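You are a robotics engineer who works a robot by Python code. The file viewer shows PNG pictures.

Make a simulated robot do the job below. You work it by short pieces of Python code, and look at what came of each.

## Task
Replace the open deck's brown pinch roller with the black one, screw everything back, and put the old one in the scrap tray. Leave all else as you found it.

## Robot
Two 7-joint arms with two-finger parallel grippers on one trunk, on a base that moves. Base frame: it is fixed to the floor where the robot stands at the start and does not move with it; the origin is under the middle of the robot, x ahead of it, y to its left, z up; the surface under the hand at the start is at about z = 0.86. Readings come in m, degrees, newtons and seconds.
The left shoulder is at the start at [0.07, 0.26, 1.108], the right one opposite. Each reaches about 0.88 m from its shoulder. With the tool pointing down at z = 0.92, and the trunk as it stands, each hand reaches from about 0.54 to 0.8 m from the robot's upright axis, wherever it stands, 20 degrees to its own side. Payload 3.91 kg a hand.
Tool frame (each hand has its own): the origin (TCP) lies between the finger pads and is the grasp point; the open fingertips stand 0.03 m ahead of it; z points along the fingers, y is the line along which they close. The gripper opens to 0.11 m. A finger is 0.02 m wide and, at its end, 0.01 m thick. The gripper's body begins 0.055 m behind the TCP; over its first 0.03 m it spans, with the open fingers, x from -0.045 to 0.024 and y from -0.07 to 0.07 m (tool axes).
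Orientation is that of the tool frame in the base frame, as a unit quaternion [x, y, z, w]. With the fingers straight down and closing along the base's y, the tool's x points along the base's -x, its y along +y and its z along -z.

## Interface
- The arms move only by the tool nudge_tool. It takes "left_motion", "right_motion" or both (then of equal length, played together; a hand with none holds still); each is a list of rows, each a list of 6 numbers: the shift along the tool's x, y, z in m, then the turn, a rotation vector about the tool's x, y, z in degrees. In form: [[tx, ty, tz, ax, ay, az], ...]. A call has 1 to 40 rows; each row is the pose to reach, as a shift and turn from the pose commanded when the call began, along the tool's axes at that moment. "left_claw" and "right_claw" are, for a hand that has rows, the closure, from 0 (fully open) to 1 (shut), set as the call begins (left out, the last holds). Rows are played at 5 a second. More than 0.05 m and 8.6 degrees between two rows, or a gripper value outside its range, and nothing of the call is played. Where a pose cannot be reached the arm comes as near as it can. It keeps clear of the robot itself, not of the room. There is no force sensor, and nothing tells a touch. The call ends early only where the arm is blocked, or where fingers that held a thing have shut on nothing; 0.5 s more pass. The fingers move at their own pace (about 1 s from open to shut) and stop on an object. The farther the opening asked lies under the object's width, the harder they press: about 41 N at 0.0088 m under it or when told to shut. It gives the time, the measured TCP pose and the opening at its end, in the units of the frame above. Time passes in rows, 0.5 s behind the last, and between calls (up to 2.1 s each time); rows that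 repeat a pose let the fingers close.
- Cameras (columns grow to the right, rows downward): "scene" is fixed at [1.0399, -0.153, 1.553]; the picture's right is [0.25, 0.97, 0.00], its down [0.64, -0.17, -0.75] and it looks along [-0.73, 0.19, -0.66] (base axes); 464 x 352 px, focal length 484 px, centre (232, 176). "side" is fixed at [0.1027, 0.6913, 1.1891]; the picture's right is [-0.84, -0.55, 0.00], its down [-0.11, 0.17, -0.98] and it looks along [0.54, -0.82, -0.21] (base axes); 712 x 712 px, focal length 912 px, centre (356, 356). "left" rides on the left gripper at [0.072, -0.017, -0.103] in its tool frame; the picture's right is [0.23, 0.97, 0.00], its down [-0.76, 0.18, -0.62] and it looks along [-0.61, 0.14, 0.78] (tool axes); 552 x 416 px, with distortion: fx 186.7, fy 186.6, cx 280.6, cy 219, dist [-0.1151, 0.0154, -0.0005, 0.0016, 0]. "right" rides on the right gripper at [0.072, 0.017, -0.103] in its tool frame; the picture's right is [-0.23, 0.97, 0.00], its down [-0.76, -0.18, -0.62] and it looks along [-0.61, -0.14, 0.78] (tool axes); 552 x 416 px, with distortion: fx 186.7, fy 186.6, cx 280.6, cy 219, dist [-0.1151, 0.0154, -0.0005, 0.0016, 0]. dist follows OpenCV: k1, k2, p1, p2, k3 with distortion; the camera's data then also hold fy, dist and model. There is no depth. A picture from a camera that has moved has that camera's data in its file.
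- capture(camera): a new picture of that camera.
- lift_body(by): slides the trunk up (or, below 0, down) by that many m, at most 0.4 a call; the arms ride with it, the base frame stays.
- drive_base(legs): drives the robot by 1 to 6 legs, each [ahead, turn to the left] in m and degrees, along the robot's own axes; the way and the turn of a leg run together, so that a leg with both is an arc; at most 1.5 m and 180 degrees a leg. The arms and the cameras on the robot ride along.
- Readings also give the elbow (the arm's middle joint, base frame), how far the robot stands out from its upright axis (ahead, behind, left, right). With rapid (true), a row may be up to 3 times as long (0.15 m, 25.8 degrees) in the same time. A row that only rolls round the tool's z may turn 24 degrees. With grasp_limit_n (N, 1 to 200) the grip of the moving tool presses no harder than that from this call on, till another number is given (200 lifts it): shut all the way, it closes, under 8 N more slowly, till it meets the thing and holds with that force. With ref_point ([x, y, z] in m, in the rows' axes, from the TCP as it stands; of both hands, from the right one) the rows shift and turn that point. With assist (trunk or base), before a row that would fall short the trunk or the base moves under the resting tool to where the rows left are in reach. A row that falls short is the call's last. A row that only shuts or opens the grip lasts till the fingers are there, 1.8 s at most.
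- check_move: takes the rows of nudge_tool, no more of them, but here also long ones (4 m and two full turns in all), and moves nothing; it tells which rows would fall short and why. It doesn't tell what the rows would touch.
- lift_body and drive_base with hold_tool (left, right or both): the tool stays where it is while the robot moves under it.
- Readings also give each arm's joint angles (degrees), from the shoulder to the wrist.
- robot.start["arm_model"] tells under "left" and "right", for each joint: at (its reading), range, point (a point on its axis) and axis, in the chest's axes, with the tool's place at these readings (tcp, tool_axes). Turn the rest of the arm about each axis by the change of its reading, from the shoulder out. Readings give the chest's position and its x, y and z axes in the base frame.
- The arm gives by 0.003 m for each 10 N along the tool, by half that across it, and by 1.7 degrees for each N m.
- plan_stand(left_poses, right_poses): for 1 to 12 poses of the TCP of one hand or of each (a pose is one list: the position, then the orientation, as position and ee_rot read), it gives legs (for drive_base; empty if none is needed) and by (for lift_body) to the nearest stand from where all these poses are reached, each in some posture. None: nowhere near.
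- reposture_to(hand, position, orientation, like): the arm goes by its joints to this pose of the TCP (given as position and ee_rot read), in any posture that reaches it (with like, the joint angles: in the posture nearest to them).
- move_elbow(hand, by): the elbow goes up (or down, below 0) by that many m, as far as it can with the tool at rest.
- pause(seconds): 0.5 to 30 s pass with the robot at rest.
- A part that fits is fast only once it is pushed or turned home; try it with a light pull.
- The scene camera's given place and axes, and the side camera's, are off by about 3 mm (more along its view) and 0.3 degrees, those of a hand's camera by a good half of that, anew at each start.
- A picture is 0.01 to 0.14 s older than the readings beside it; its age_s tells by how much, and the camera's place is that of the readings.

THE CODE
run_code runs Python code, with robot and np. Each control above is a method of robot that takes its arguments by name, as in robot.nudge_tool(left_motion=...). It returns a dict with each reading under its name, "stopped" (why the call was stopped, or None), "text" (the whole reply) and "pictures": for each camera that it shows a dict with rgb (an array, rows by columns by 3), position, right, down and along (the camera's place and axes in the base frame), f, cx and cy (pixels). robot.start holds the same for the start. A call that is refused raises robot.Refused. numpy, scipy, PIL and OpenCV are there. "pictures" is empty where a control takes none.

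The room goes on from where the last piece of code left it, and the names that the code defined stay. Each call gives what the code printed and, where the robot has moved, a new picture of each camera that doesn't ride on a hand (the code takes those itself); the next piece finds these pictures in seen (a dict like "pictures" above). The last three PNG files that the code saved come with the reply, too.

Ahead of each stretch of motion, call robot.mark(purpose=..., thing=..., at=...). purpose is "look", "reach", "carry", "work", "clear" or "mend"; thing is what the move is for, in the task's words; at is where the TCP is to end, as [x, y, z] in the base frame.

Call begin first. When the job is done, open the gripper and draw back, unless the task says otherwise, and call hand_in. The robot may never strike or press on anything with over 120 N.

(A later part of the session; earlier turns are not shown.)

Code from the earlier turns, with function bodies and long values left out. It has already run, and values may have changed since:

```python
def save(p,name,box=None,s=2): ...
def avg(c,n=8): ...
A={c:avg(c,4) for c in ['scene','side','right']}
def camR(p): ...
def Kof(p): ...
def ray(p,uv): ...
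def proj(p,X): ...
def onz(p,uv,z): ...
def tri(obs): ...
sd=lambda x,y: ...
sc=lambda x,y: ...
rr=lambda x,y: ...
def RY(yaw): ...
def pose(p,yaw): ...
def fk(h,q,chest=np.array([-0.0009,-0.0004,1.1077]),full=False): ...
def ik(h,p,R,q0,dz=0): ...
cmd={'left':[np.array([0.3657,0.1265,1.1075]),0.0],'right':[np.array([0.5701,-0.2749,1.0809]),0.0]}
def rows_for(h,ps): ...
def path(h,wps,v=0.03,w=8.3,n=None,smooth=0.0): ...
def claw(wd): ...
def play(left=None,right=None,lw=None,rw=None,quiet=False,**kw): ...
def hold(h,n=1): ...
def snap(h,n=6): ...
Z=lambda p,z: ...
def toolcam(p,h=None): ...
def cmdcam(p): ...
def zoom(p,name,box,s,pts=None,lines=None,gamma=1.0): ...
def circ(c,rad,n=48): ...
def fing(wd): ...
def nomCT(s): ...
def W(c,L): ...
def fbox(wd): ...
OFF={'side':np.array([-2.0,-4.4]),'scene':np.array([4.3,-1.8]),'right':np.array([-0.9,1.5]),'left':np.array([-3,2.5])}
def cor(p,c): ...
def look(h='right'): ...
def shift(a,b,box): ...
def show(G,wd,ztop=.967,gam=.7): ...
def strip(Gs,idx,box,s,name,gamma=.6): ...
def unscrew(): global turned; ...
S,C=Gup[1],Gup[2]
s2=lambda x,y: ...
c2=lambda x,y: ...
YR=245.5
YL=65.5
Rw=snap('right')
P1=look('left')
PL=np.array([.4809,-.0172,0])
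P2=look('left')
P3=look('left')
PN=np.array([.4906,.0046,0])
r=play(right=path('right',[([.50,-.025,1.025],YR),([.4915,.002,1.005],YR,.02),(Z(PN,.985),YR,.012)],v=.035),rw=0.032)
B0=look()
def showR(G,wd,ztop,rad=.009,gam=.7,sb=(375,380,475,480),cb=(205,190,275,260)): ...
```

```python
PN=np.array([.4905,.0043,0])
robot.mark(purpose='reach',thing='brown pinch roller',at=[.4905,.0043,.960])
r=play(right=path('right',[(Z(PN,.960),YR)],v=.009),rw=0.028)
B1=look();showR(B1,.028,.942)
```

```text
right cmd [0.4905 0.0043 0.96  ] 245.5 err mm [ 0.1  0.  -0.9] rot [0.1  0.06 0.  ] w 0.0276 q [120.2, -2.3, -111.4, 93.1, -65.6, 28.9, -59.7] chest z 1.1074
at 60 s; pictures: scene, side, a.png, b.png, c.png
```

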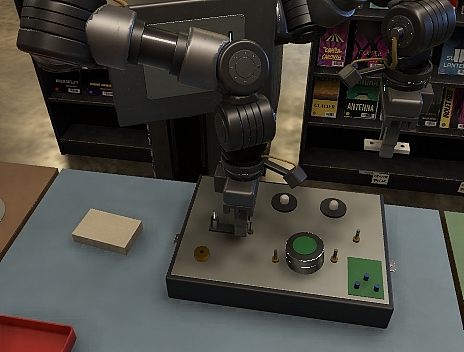

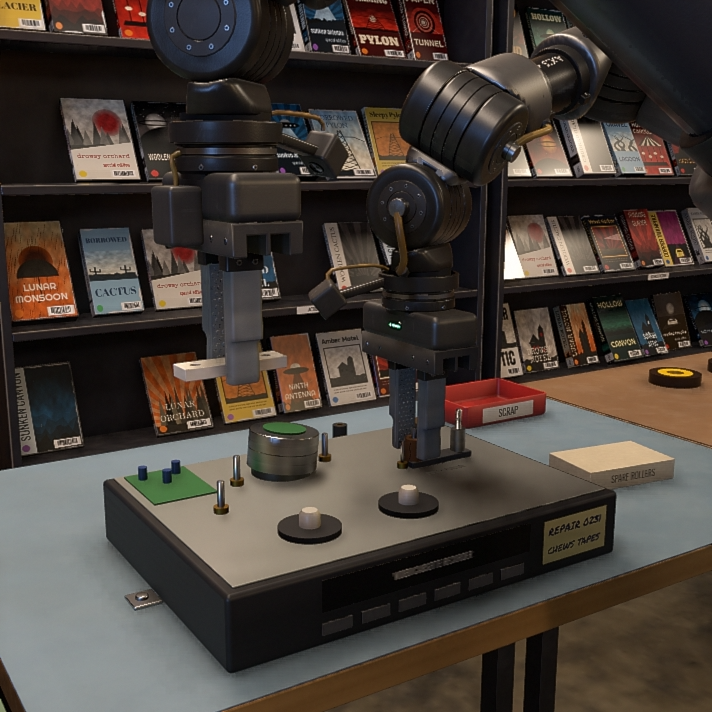

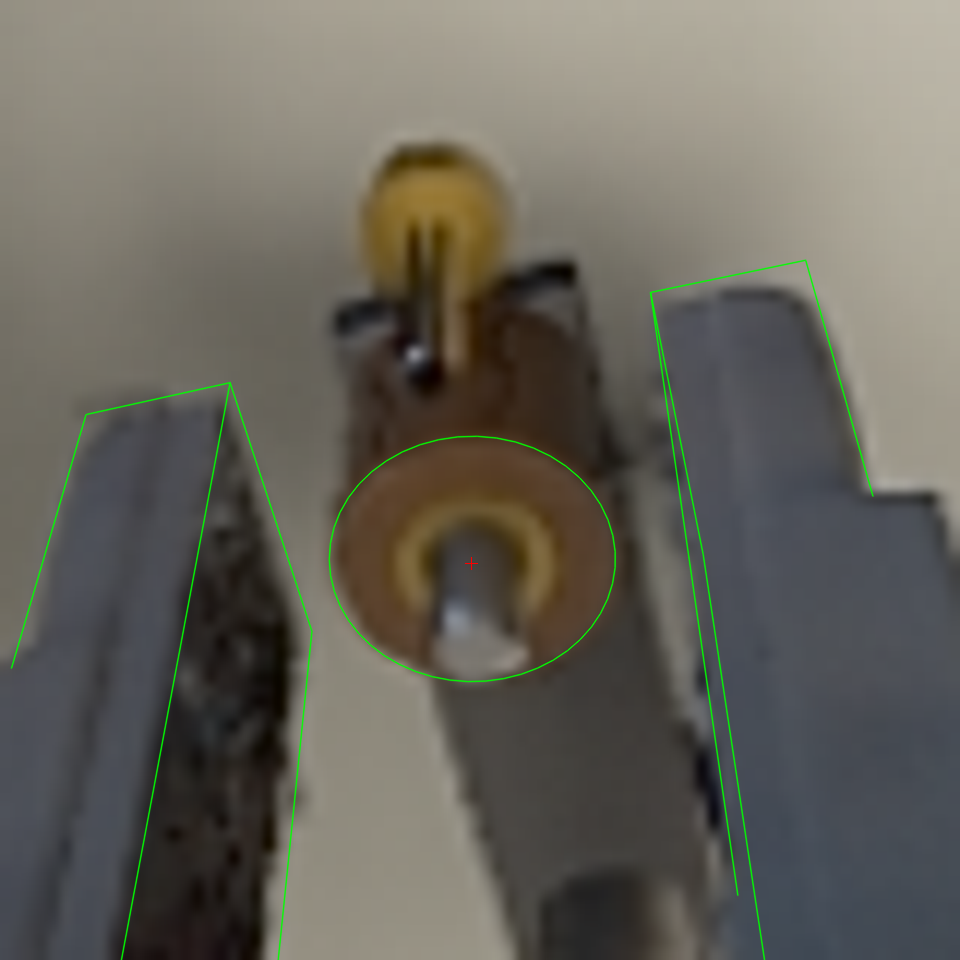

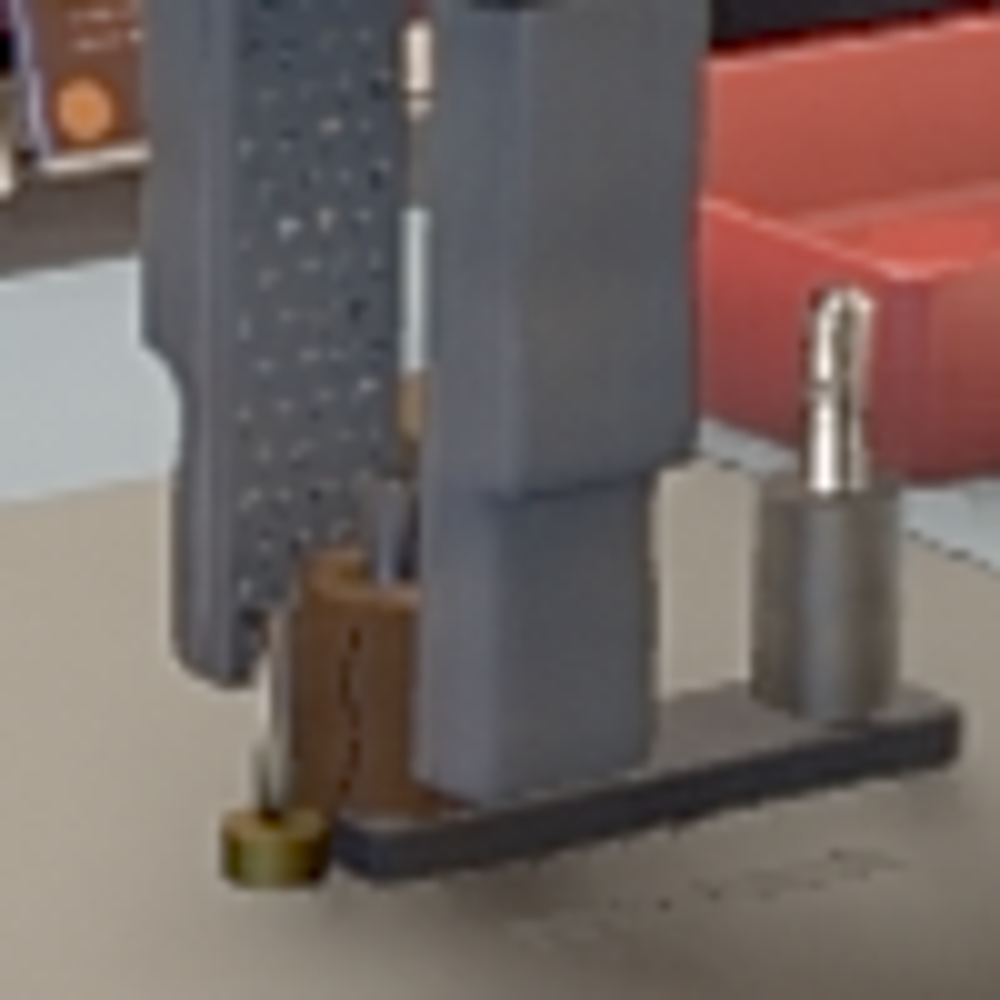

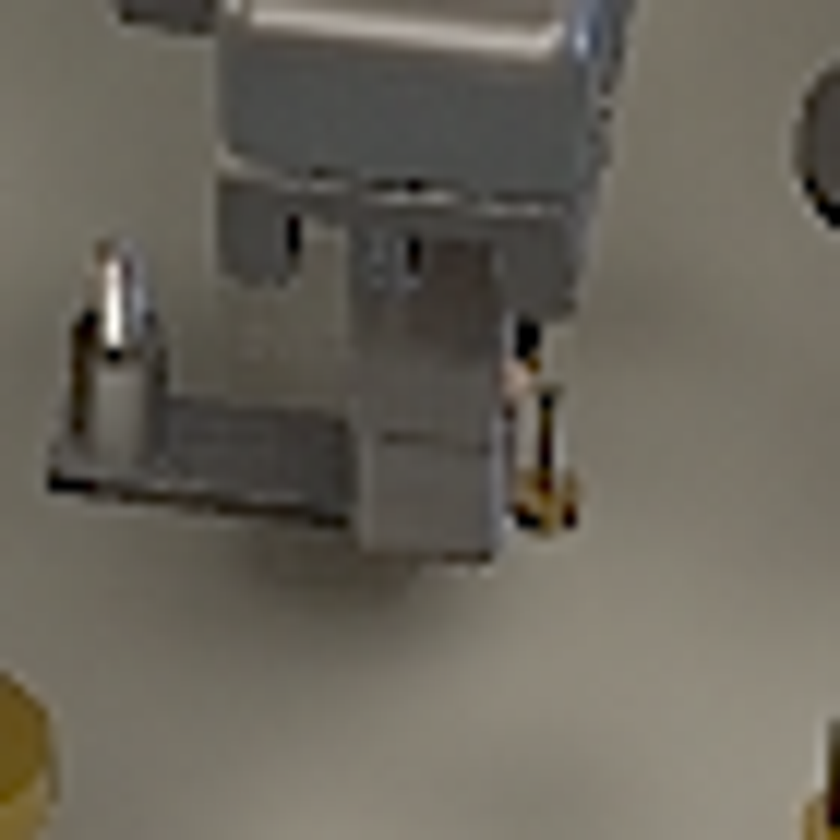

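```python
r=play(right=hold('right',1),rw=0.0,grasp_limit_n=20)
B2=look();rB2=r
robot.mark(purpose='carry',thing='brown pinch roller',at=[.4905,.0043,.984])
r=play(right=path('right',[(Z(PN,.984),YR)],v=.005))
B3=look();rB3=r
strip([B2,B3],0,(245,135,325,235),8,'a.png',gamma=.7)
strip([B2,B3],1,(380,380,475,475),7,'b.png')
Hw=cor(cmdcam(Rw),'right');H0=cor(cmdcam(A['right']),'right')
zoom(Rw,'c.png',(325,15,375,60),16)
print(tri([(S,(339.8,424.4)),(H0,(348.4,189.4)),(Hw,(350,36))]),tri([(H0,(348.4,189.4)),(Hw,(350,36))]))
for uv in [(323,168),(390,160),(385,230)]: print(onz(Hw,uv,.885))
print(tri([(S,(420.5,392)),(Hw,(392,163)),(H0,(264,200))]))
```

```text
right cmd [0.4905 0.0043 0.96  ] 245.5 err mm [ 0.5 -0.1 -0.6] rot [0.1  0.06 0.  ] w 0.0165 q [120.2, -2.2, -111.5, 93.1, -65.7, 28.9, -59.8] chest z 1.1074
right cmd [0.4905 0.0043 0.984 ] 245.5 err mm [-0.7  0.6 -0.4] rot [-0. -0.  0.] w 0.0165 q [122.7, -2.0, -110.4, 92.4, -67.0, 31.6, -60.6] chest z 1.1072
(array([ 0.6916, -0.1707,  0.8784]), [0.82, 0.79, 0.27]) (array([ 0.6915, -0.1707,  0.8795]), [0.37, 0.37])
[ 0.5902 -0.281   0.885 ]
[ 0.6739 -0.327   0.885 ]
[ 0.6242 -0.4549  0.885 ]
(array([ 0.6734, -0.3306,  0.8869]), [2.52, 1.34, 2.05])
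at 63 s; pictures: scene, side, a.png, b.png, c.png
```

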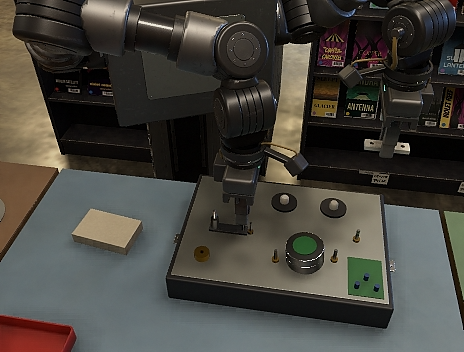

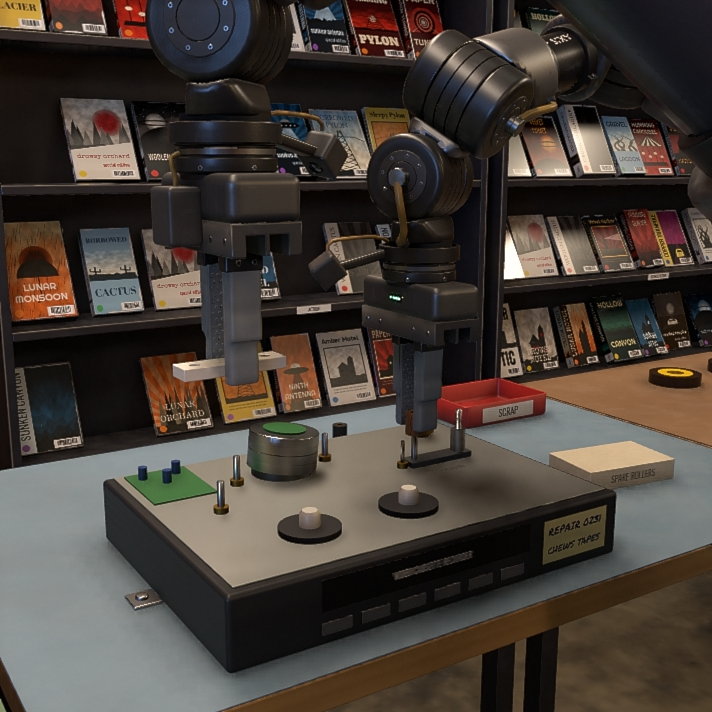

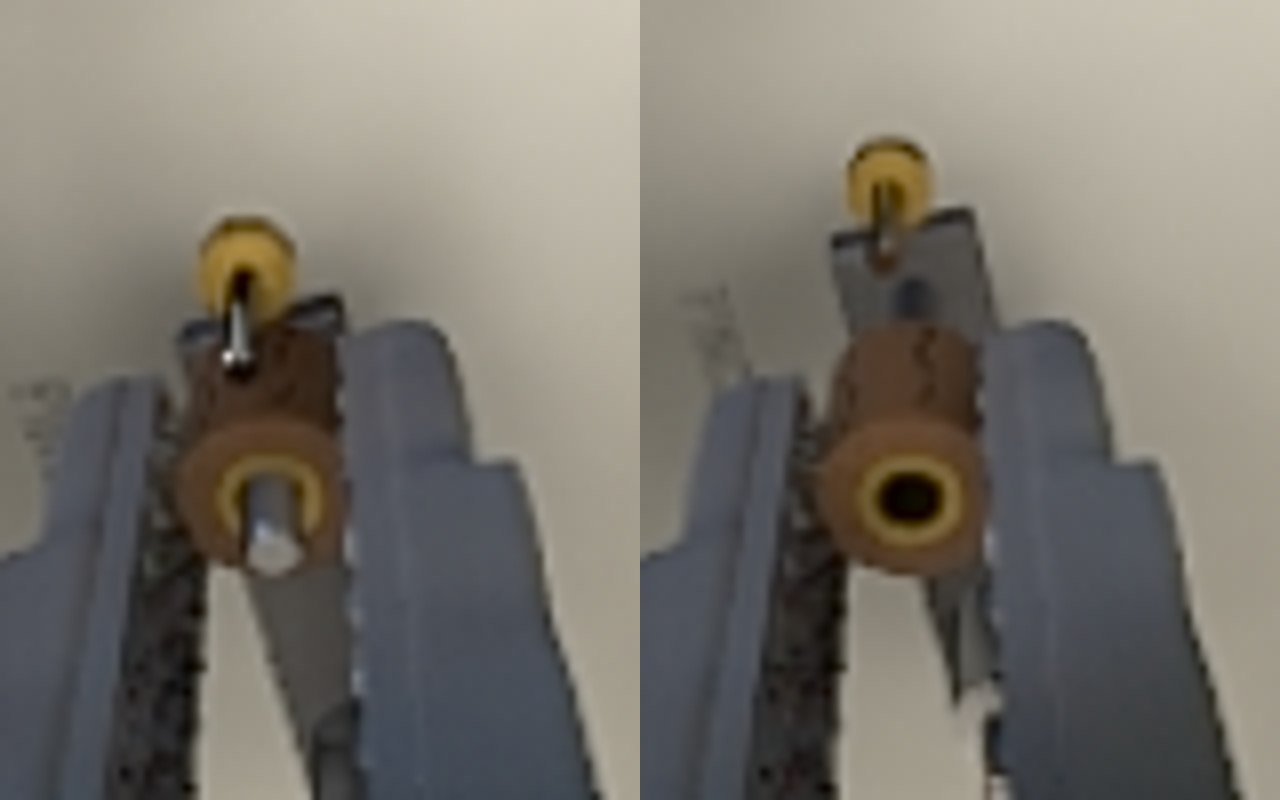

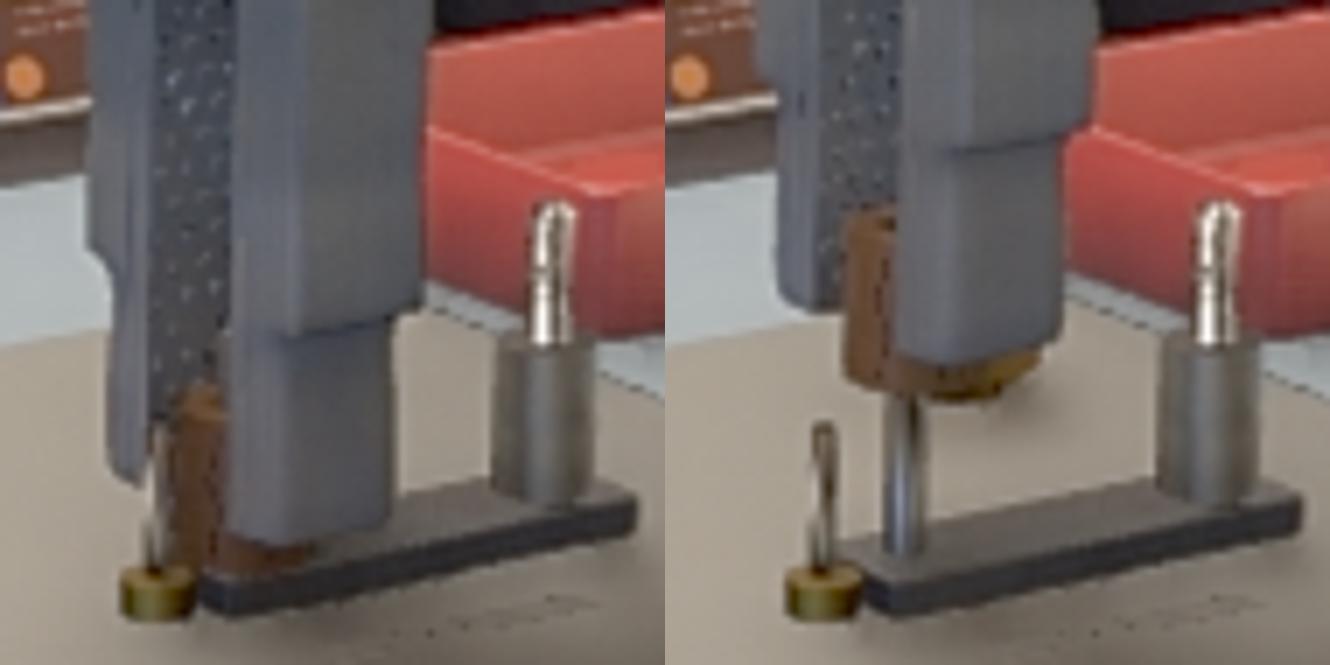

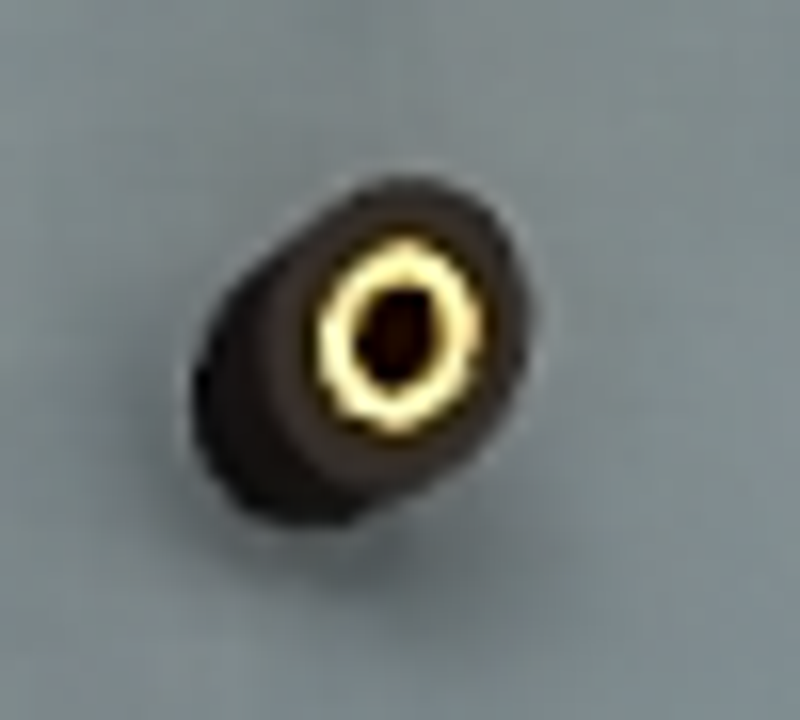

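```python
TR=np.array([.606,-.366,0])
robot.mark(purpose='carry',thing='brown pinch roller to the scrap tray',at=[.606,-.366,.902])
ps=path('right',[(Z(PN,.996),YR,.006),([.492,0,1.018],YR,.018),([.51,-.06,1.025],YR),([.595,-.335,.975],YR),(Z(TR,.945),YR,.025),(Z(TR,.912),YR,.016),(Z(TR,.902),YR,.005)],v=.036)
print(robot.check_move(right_motion=rows_for('right',ps))['text'])
r=play(right=ps)
T0=look();save(T0[0],'a.png');zoom(T0[1],'b.png',(385,340,565,480),6,gamma=.6)
print(tri([(S,(498,396.7)),(H0,(195.5,181.5))]))
```

```text
every row is in reach
right cmd [ 0.606 -0.366  0.902] 245.5 err mm [-0.5 -0.3 -0.3] rot [-0.06  0.1   0.  ] w 0.0165 q [115.1, 31.8, -131.7, 78.2, -66.9, 26.2, -111.7] chest z 1.1074
(array([ 0.6169, -0.4551,  0.86  ]), [1.14, 1.14])
at 67 s; pictures: scene, side, a.png, b.png
```

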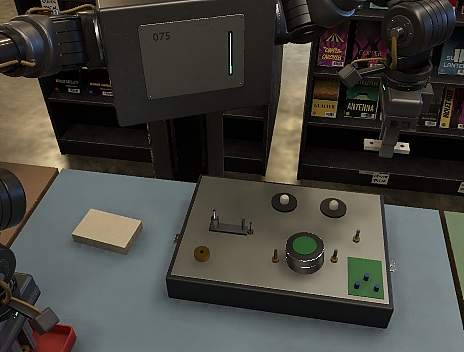

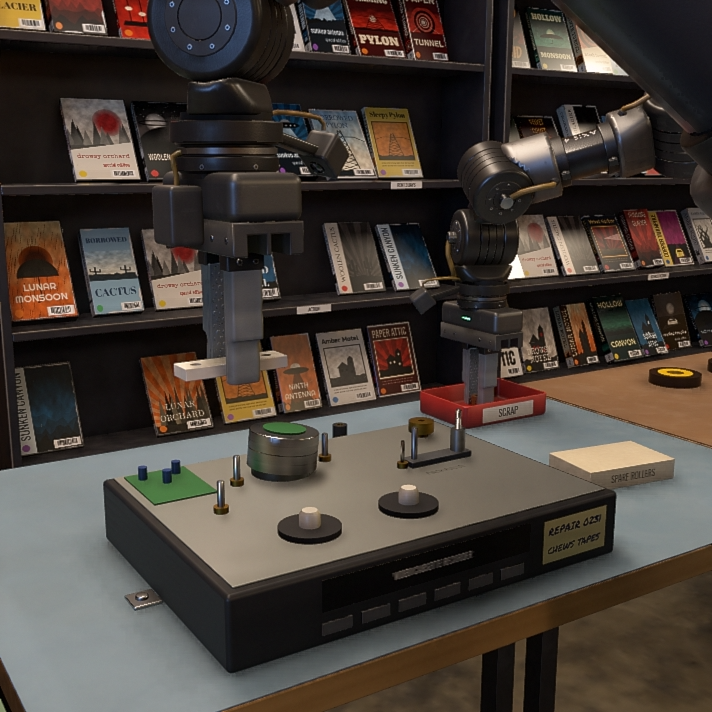

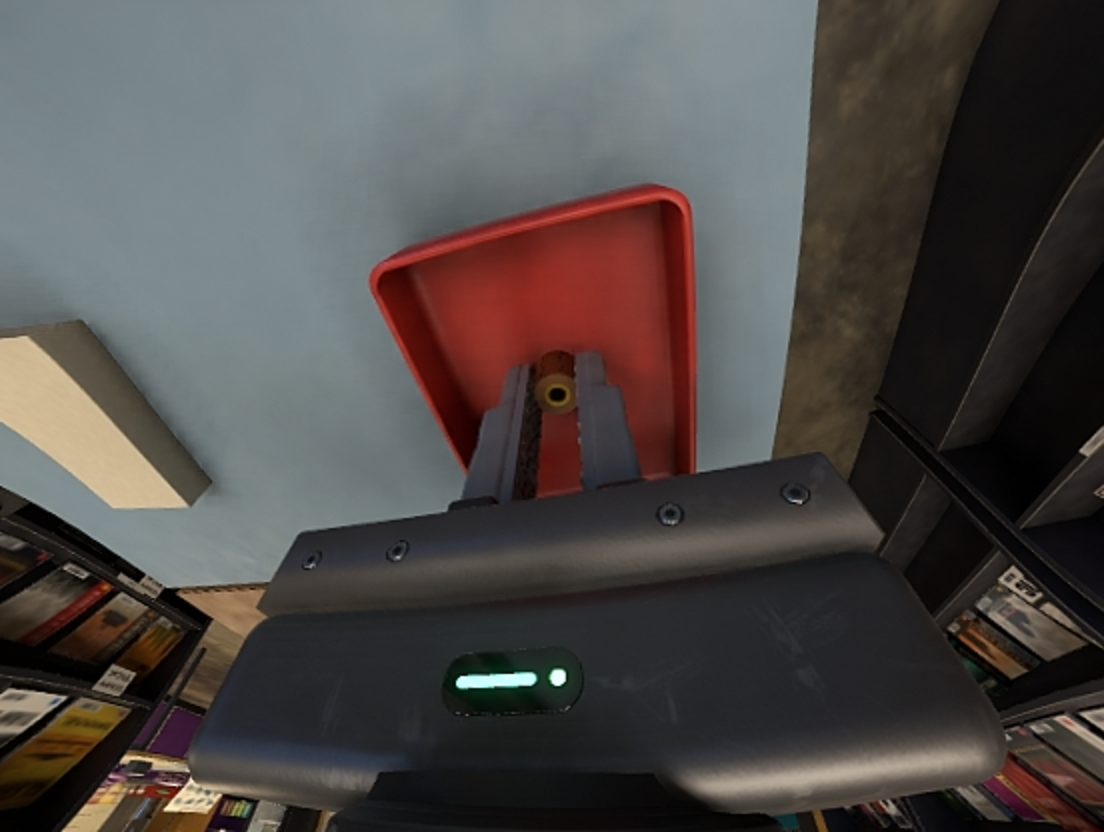

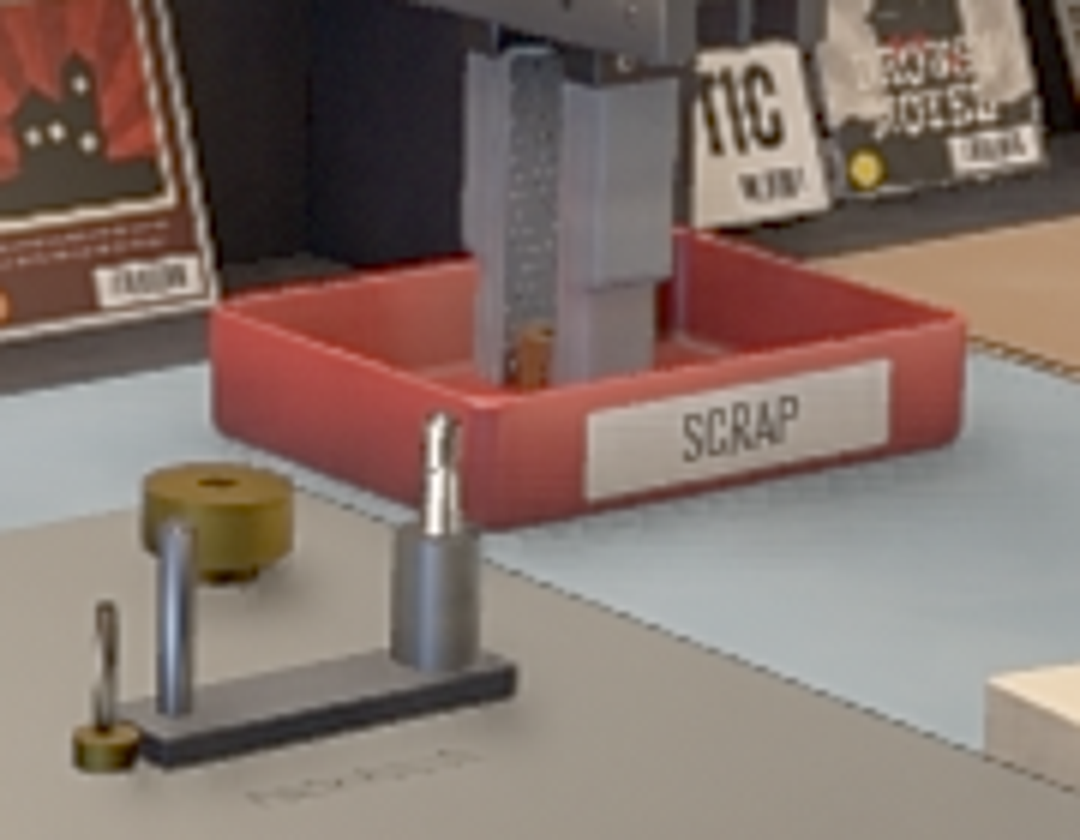

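```python
r=play(right=[(Z(TR,.9002),YR)])
BK=np.array([.6916,-.1707,0])
robot.mark(purpose='clear',thing='brown pinch roller',at=[.608,-.361,.94])
r=play(right=hold('right')+[(Z(TR,.912),YR),(Z(TR,.927),YR),([.608,-.361,.94],YR)],rw=0.034)
T1=look()
robot.mark(purpose='reach',thing='black pinch roller',at=[.6916,-.1707,.92])
r=play(right=path('right',[([.63,-.31,.955],YR),([.685,-.185,.945],YR),(Z(BK,.92),YR,.014)],v=.034))
K0=look();showR(K0,.034,.879,sb=(295,360,395,450))
save(K0[0],'c.png')
```

```text
right cmd [ 0.606  -0.366   0.9002] 245.5 err mm [-0.7 -0.4  0.8] rot [0.1  0.06 0.  ] w 0.0165 q [114.8, 31.9, -131.7, 78.1, -66.7, 26.1, -111.7] chest z 1.1074
right cmd [ 0.608 -0.361  0.94 ] 245.5 err mm [0.7 2.  0.9] rot [-0.06  0.1   0.  ] w 0.0343 q [118.6, 30.2, -131.6, 76.5, -70.2, 29.7, -113.1] chest z 1.1074
right cmd [ 0.6916 -0.1707  0.92  ] 245.5 err mm [-0.7  0.   0.6] rot [-0.06  0.1   0.  ] w 0.0343 q [106.9, -3.1, -139.2, 39.3, -68.7, 48.8, -111.2] chest z 1.1074
at 71 s; pictures: scene, side, a.png, b.png, c.png
```

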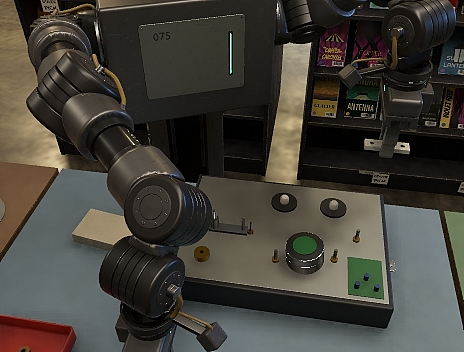

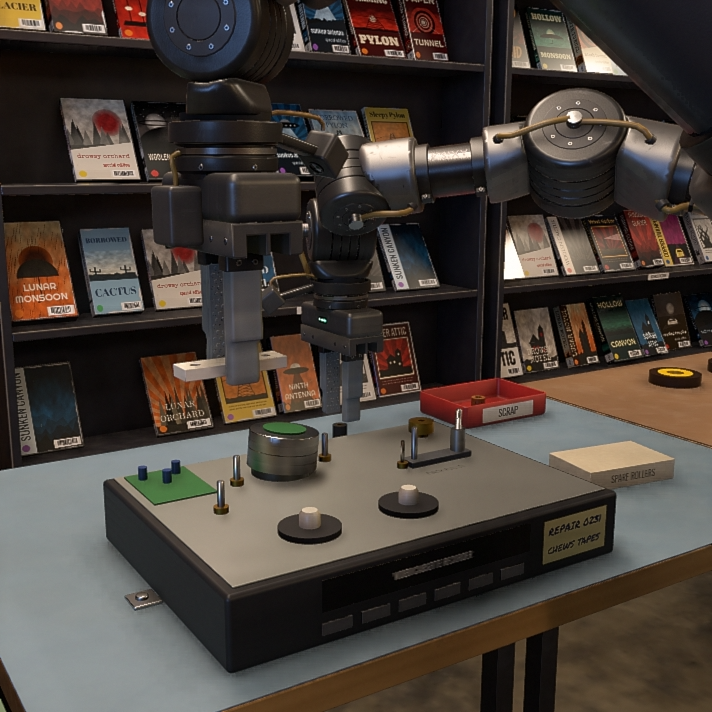

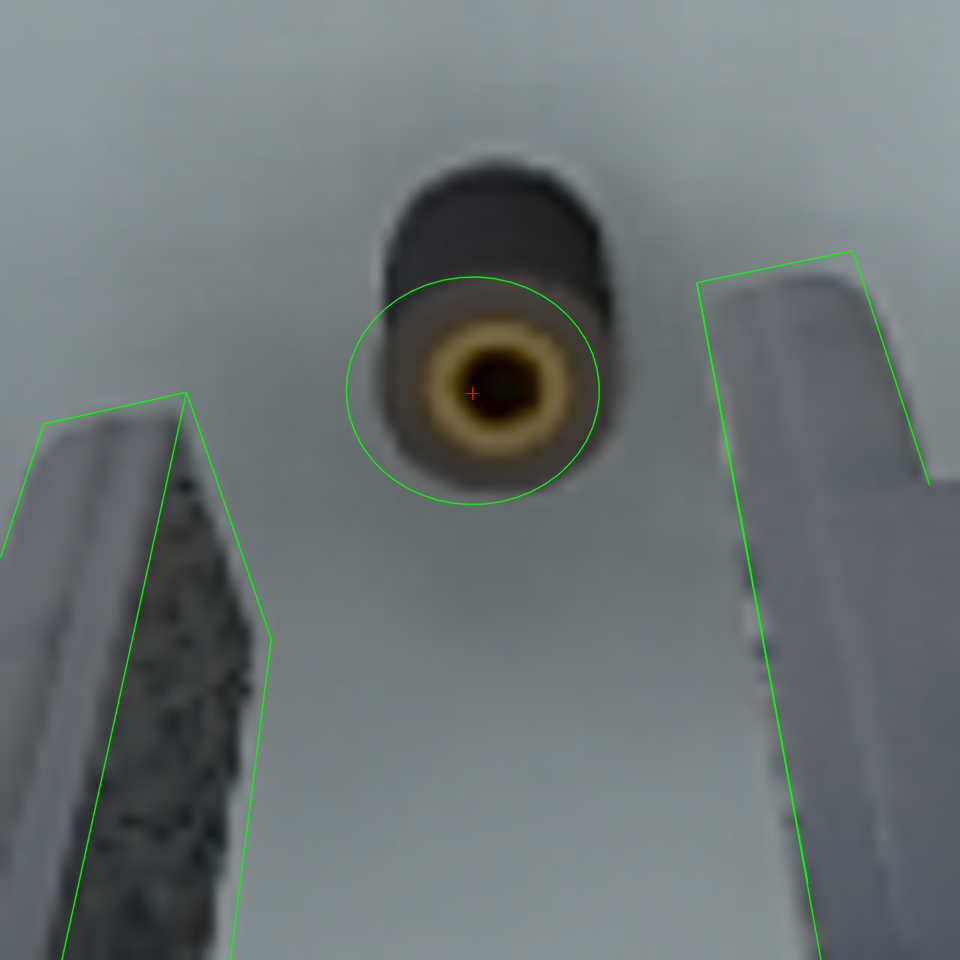

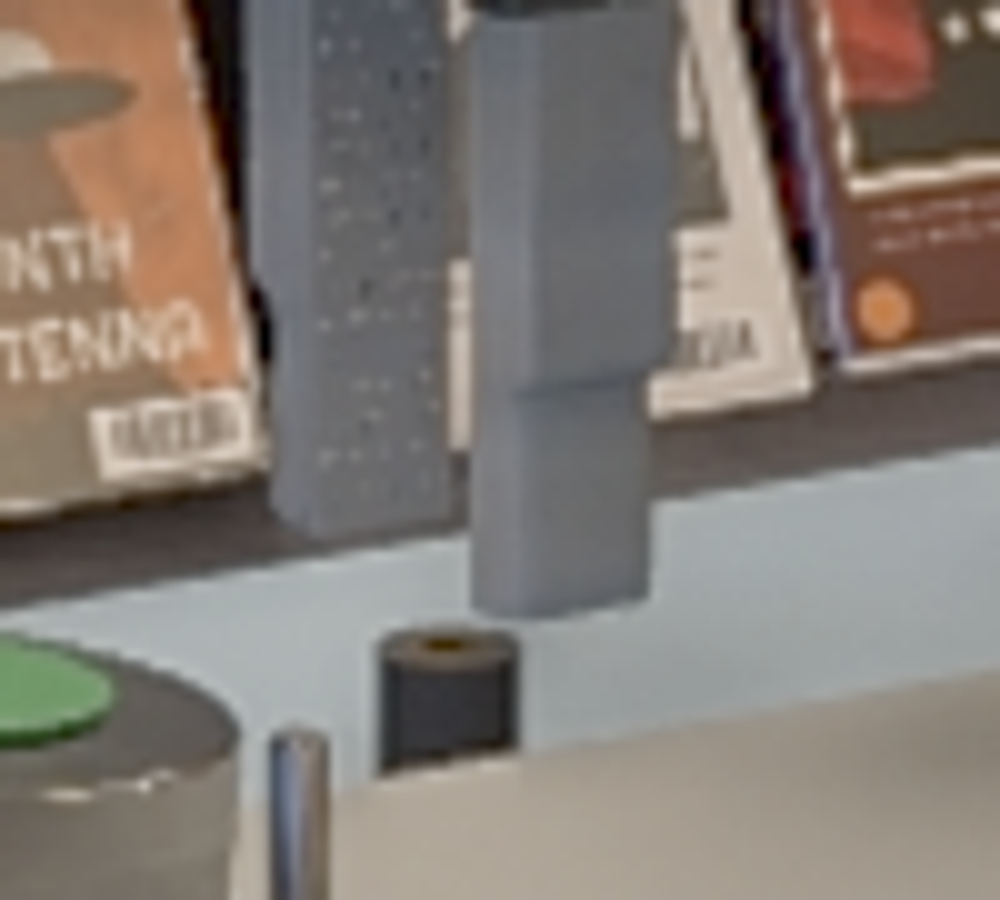

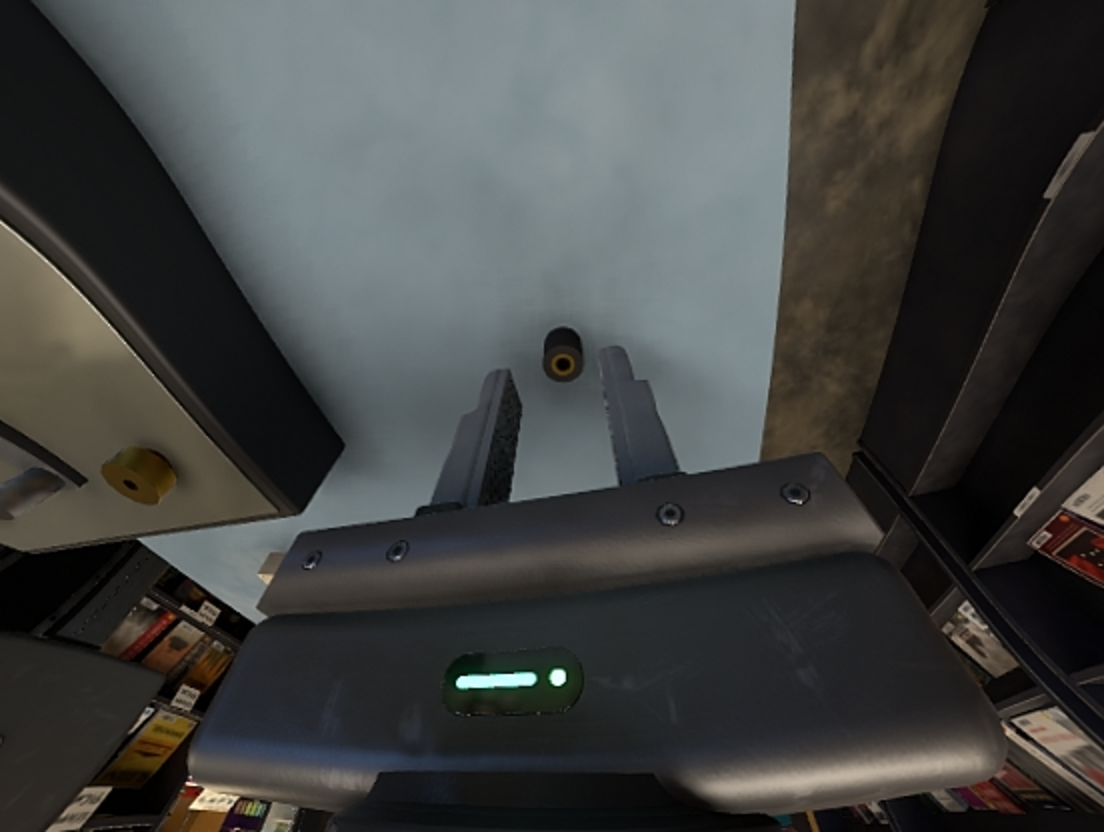

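```python
BK=np.array([.6928,-.1713,0])
robot.mark(purpose='reach',thing='black pinch roller',at=[.6928,-.1713,.8965])
r=play(right=path('right',[(Z(BK,.8965),YR)],v=.008),rw=0.028)
K1=look();showR(K1,.028,.8785,sb=(295,360,395,450))
strip([B1,K1],0,(245,155,325,225),8,'c.png',gamma=.7)
```

```text
right cmd [ 0.6928 -0.1713  0.8965] 245.5 err mm [ 0.2 -0.6  0.4] rot [-0.06  0.1   0.  ] w 0.0283 q [104.5, -2.5, -138.2, 39.5, -67.1, 46.2, -110.3] chest z 1.1074
at 72 s; pictures: scene, side, a.png, b.png, c.png
```

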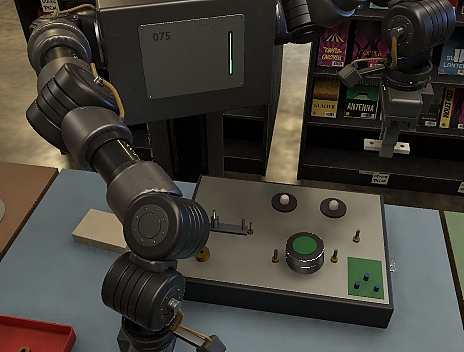

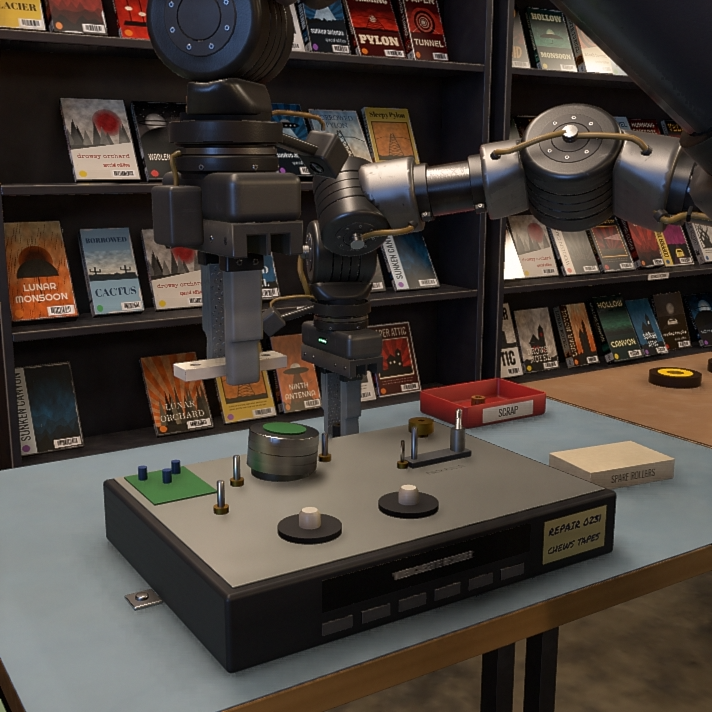

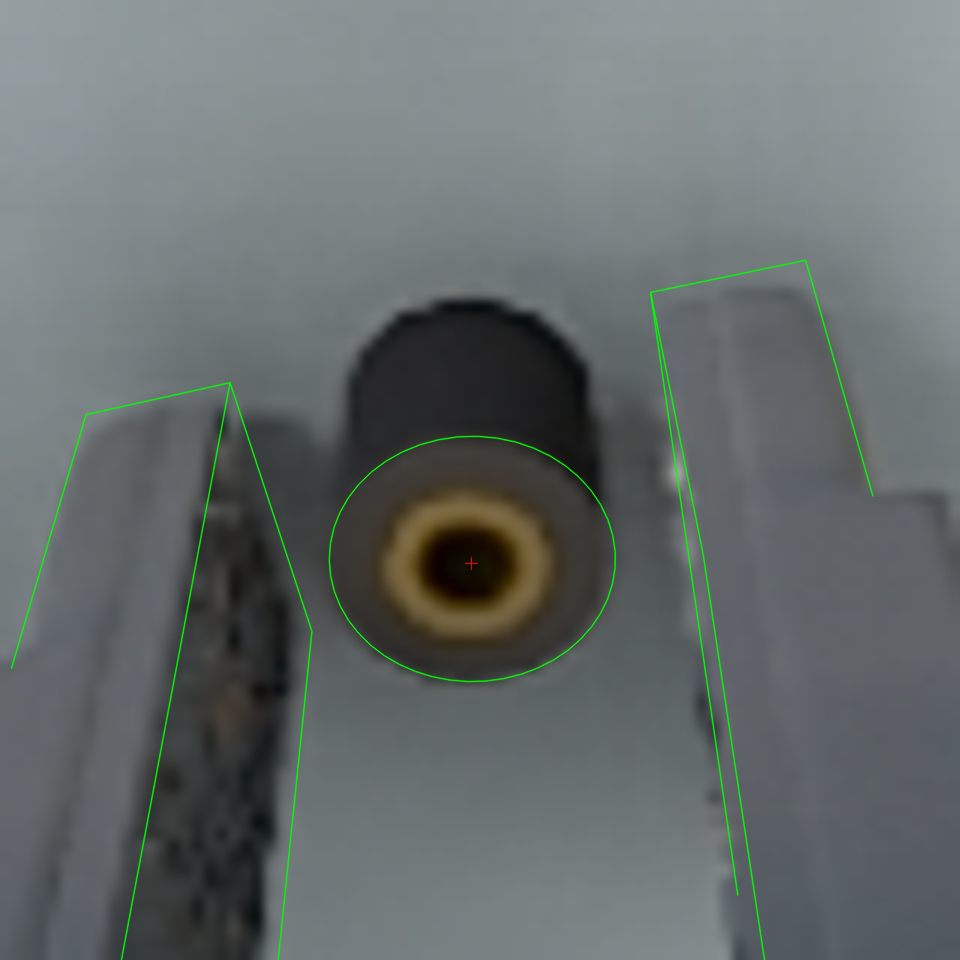

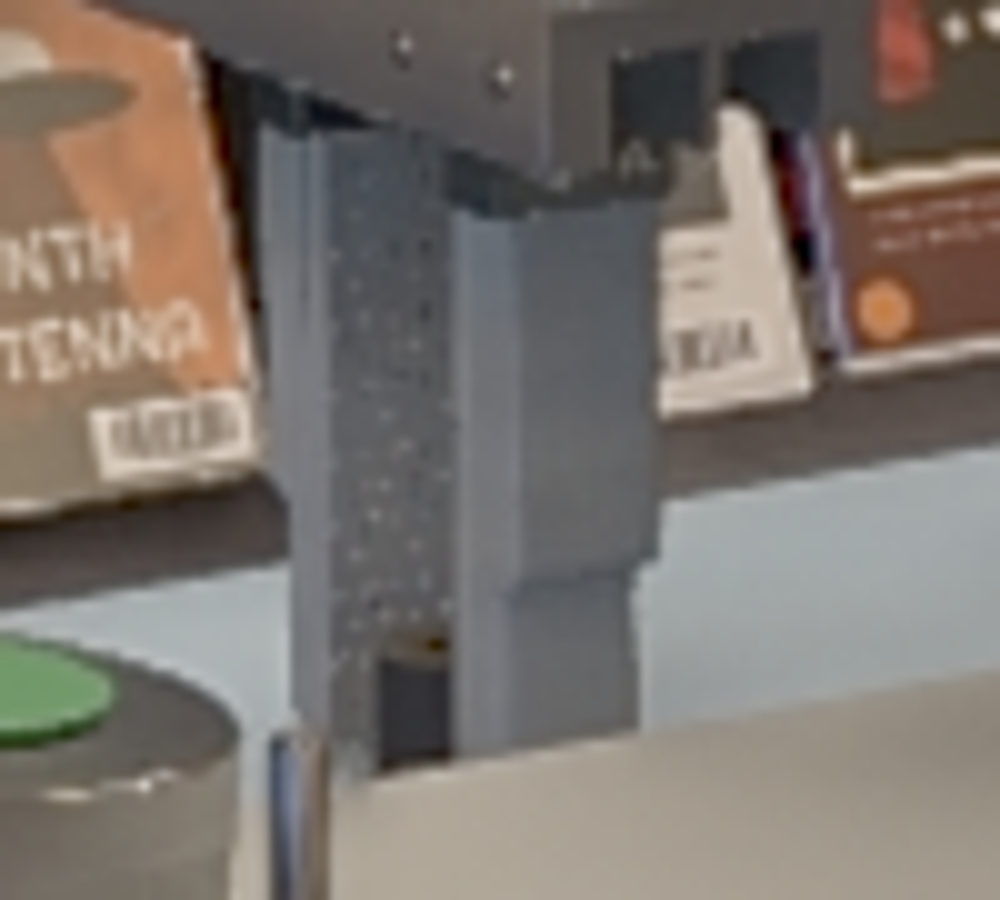

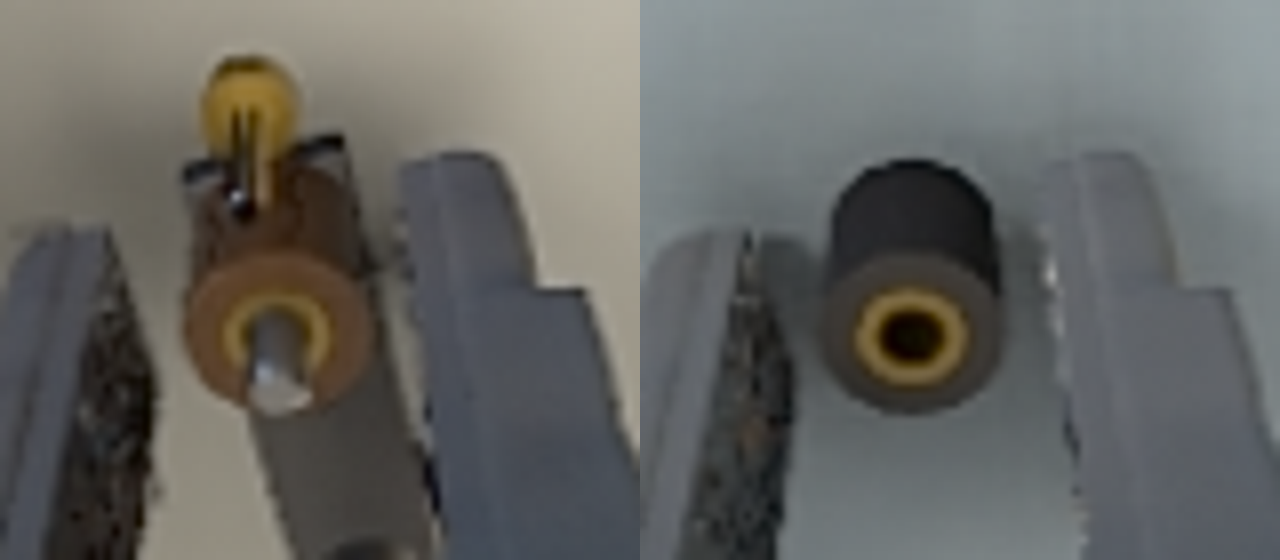

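```python
r=play(right=hold('right',1),rw=0.0,grasp_limit_n=20)
K2=look()
robot.mark(purpose='carry',thing='black pinch roller onto its pin',at=[.4905,.0043,.9935])
ps=path('right',[([.69,-.169,.93],YR,.018),([.655,-.14,.99],YR),([.59,-.085,1.02],YR),([.505,-.008,1.02],YR),([.4915,.0035,1.008],YR,.016),(Z(PN,.9935),YR,.006)],v=.034)
r=play(right=ps)
K3=look()
strip([B3,K3],0,(245,135,325,235),8,'a.png',gamma=.7)
strip([B3,K3],1,(390,395,445,475),12,'b.png')
strip([K2,K3],0,(260,165,300,215),12,'c.png',gamma=.7)
```

```text
right cmd [ 0.6928 -0.1713  0.8965] 245.5 err mm [-0.3 -0.9 -1.2] rot [-0.06  0.1   0.  ] w 0.017 q [104.6, -2.5, -138.2, 39.6, -67.1, 46.2, -110.2] chest z 1.1074
right cmd [0.4905 0.0043 0.9935] 245.5 err mm [ 2.3 -0.8  0.1] rot [-0.06  0.1   0.  ] w 0.0166 q [122.8, -1.8, -109.4, 91.4, -68.8, 32.3, -61.9] chest z 1.1088
at 76 s; pictures: scene, side, a.png, b.png, c.png
```

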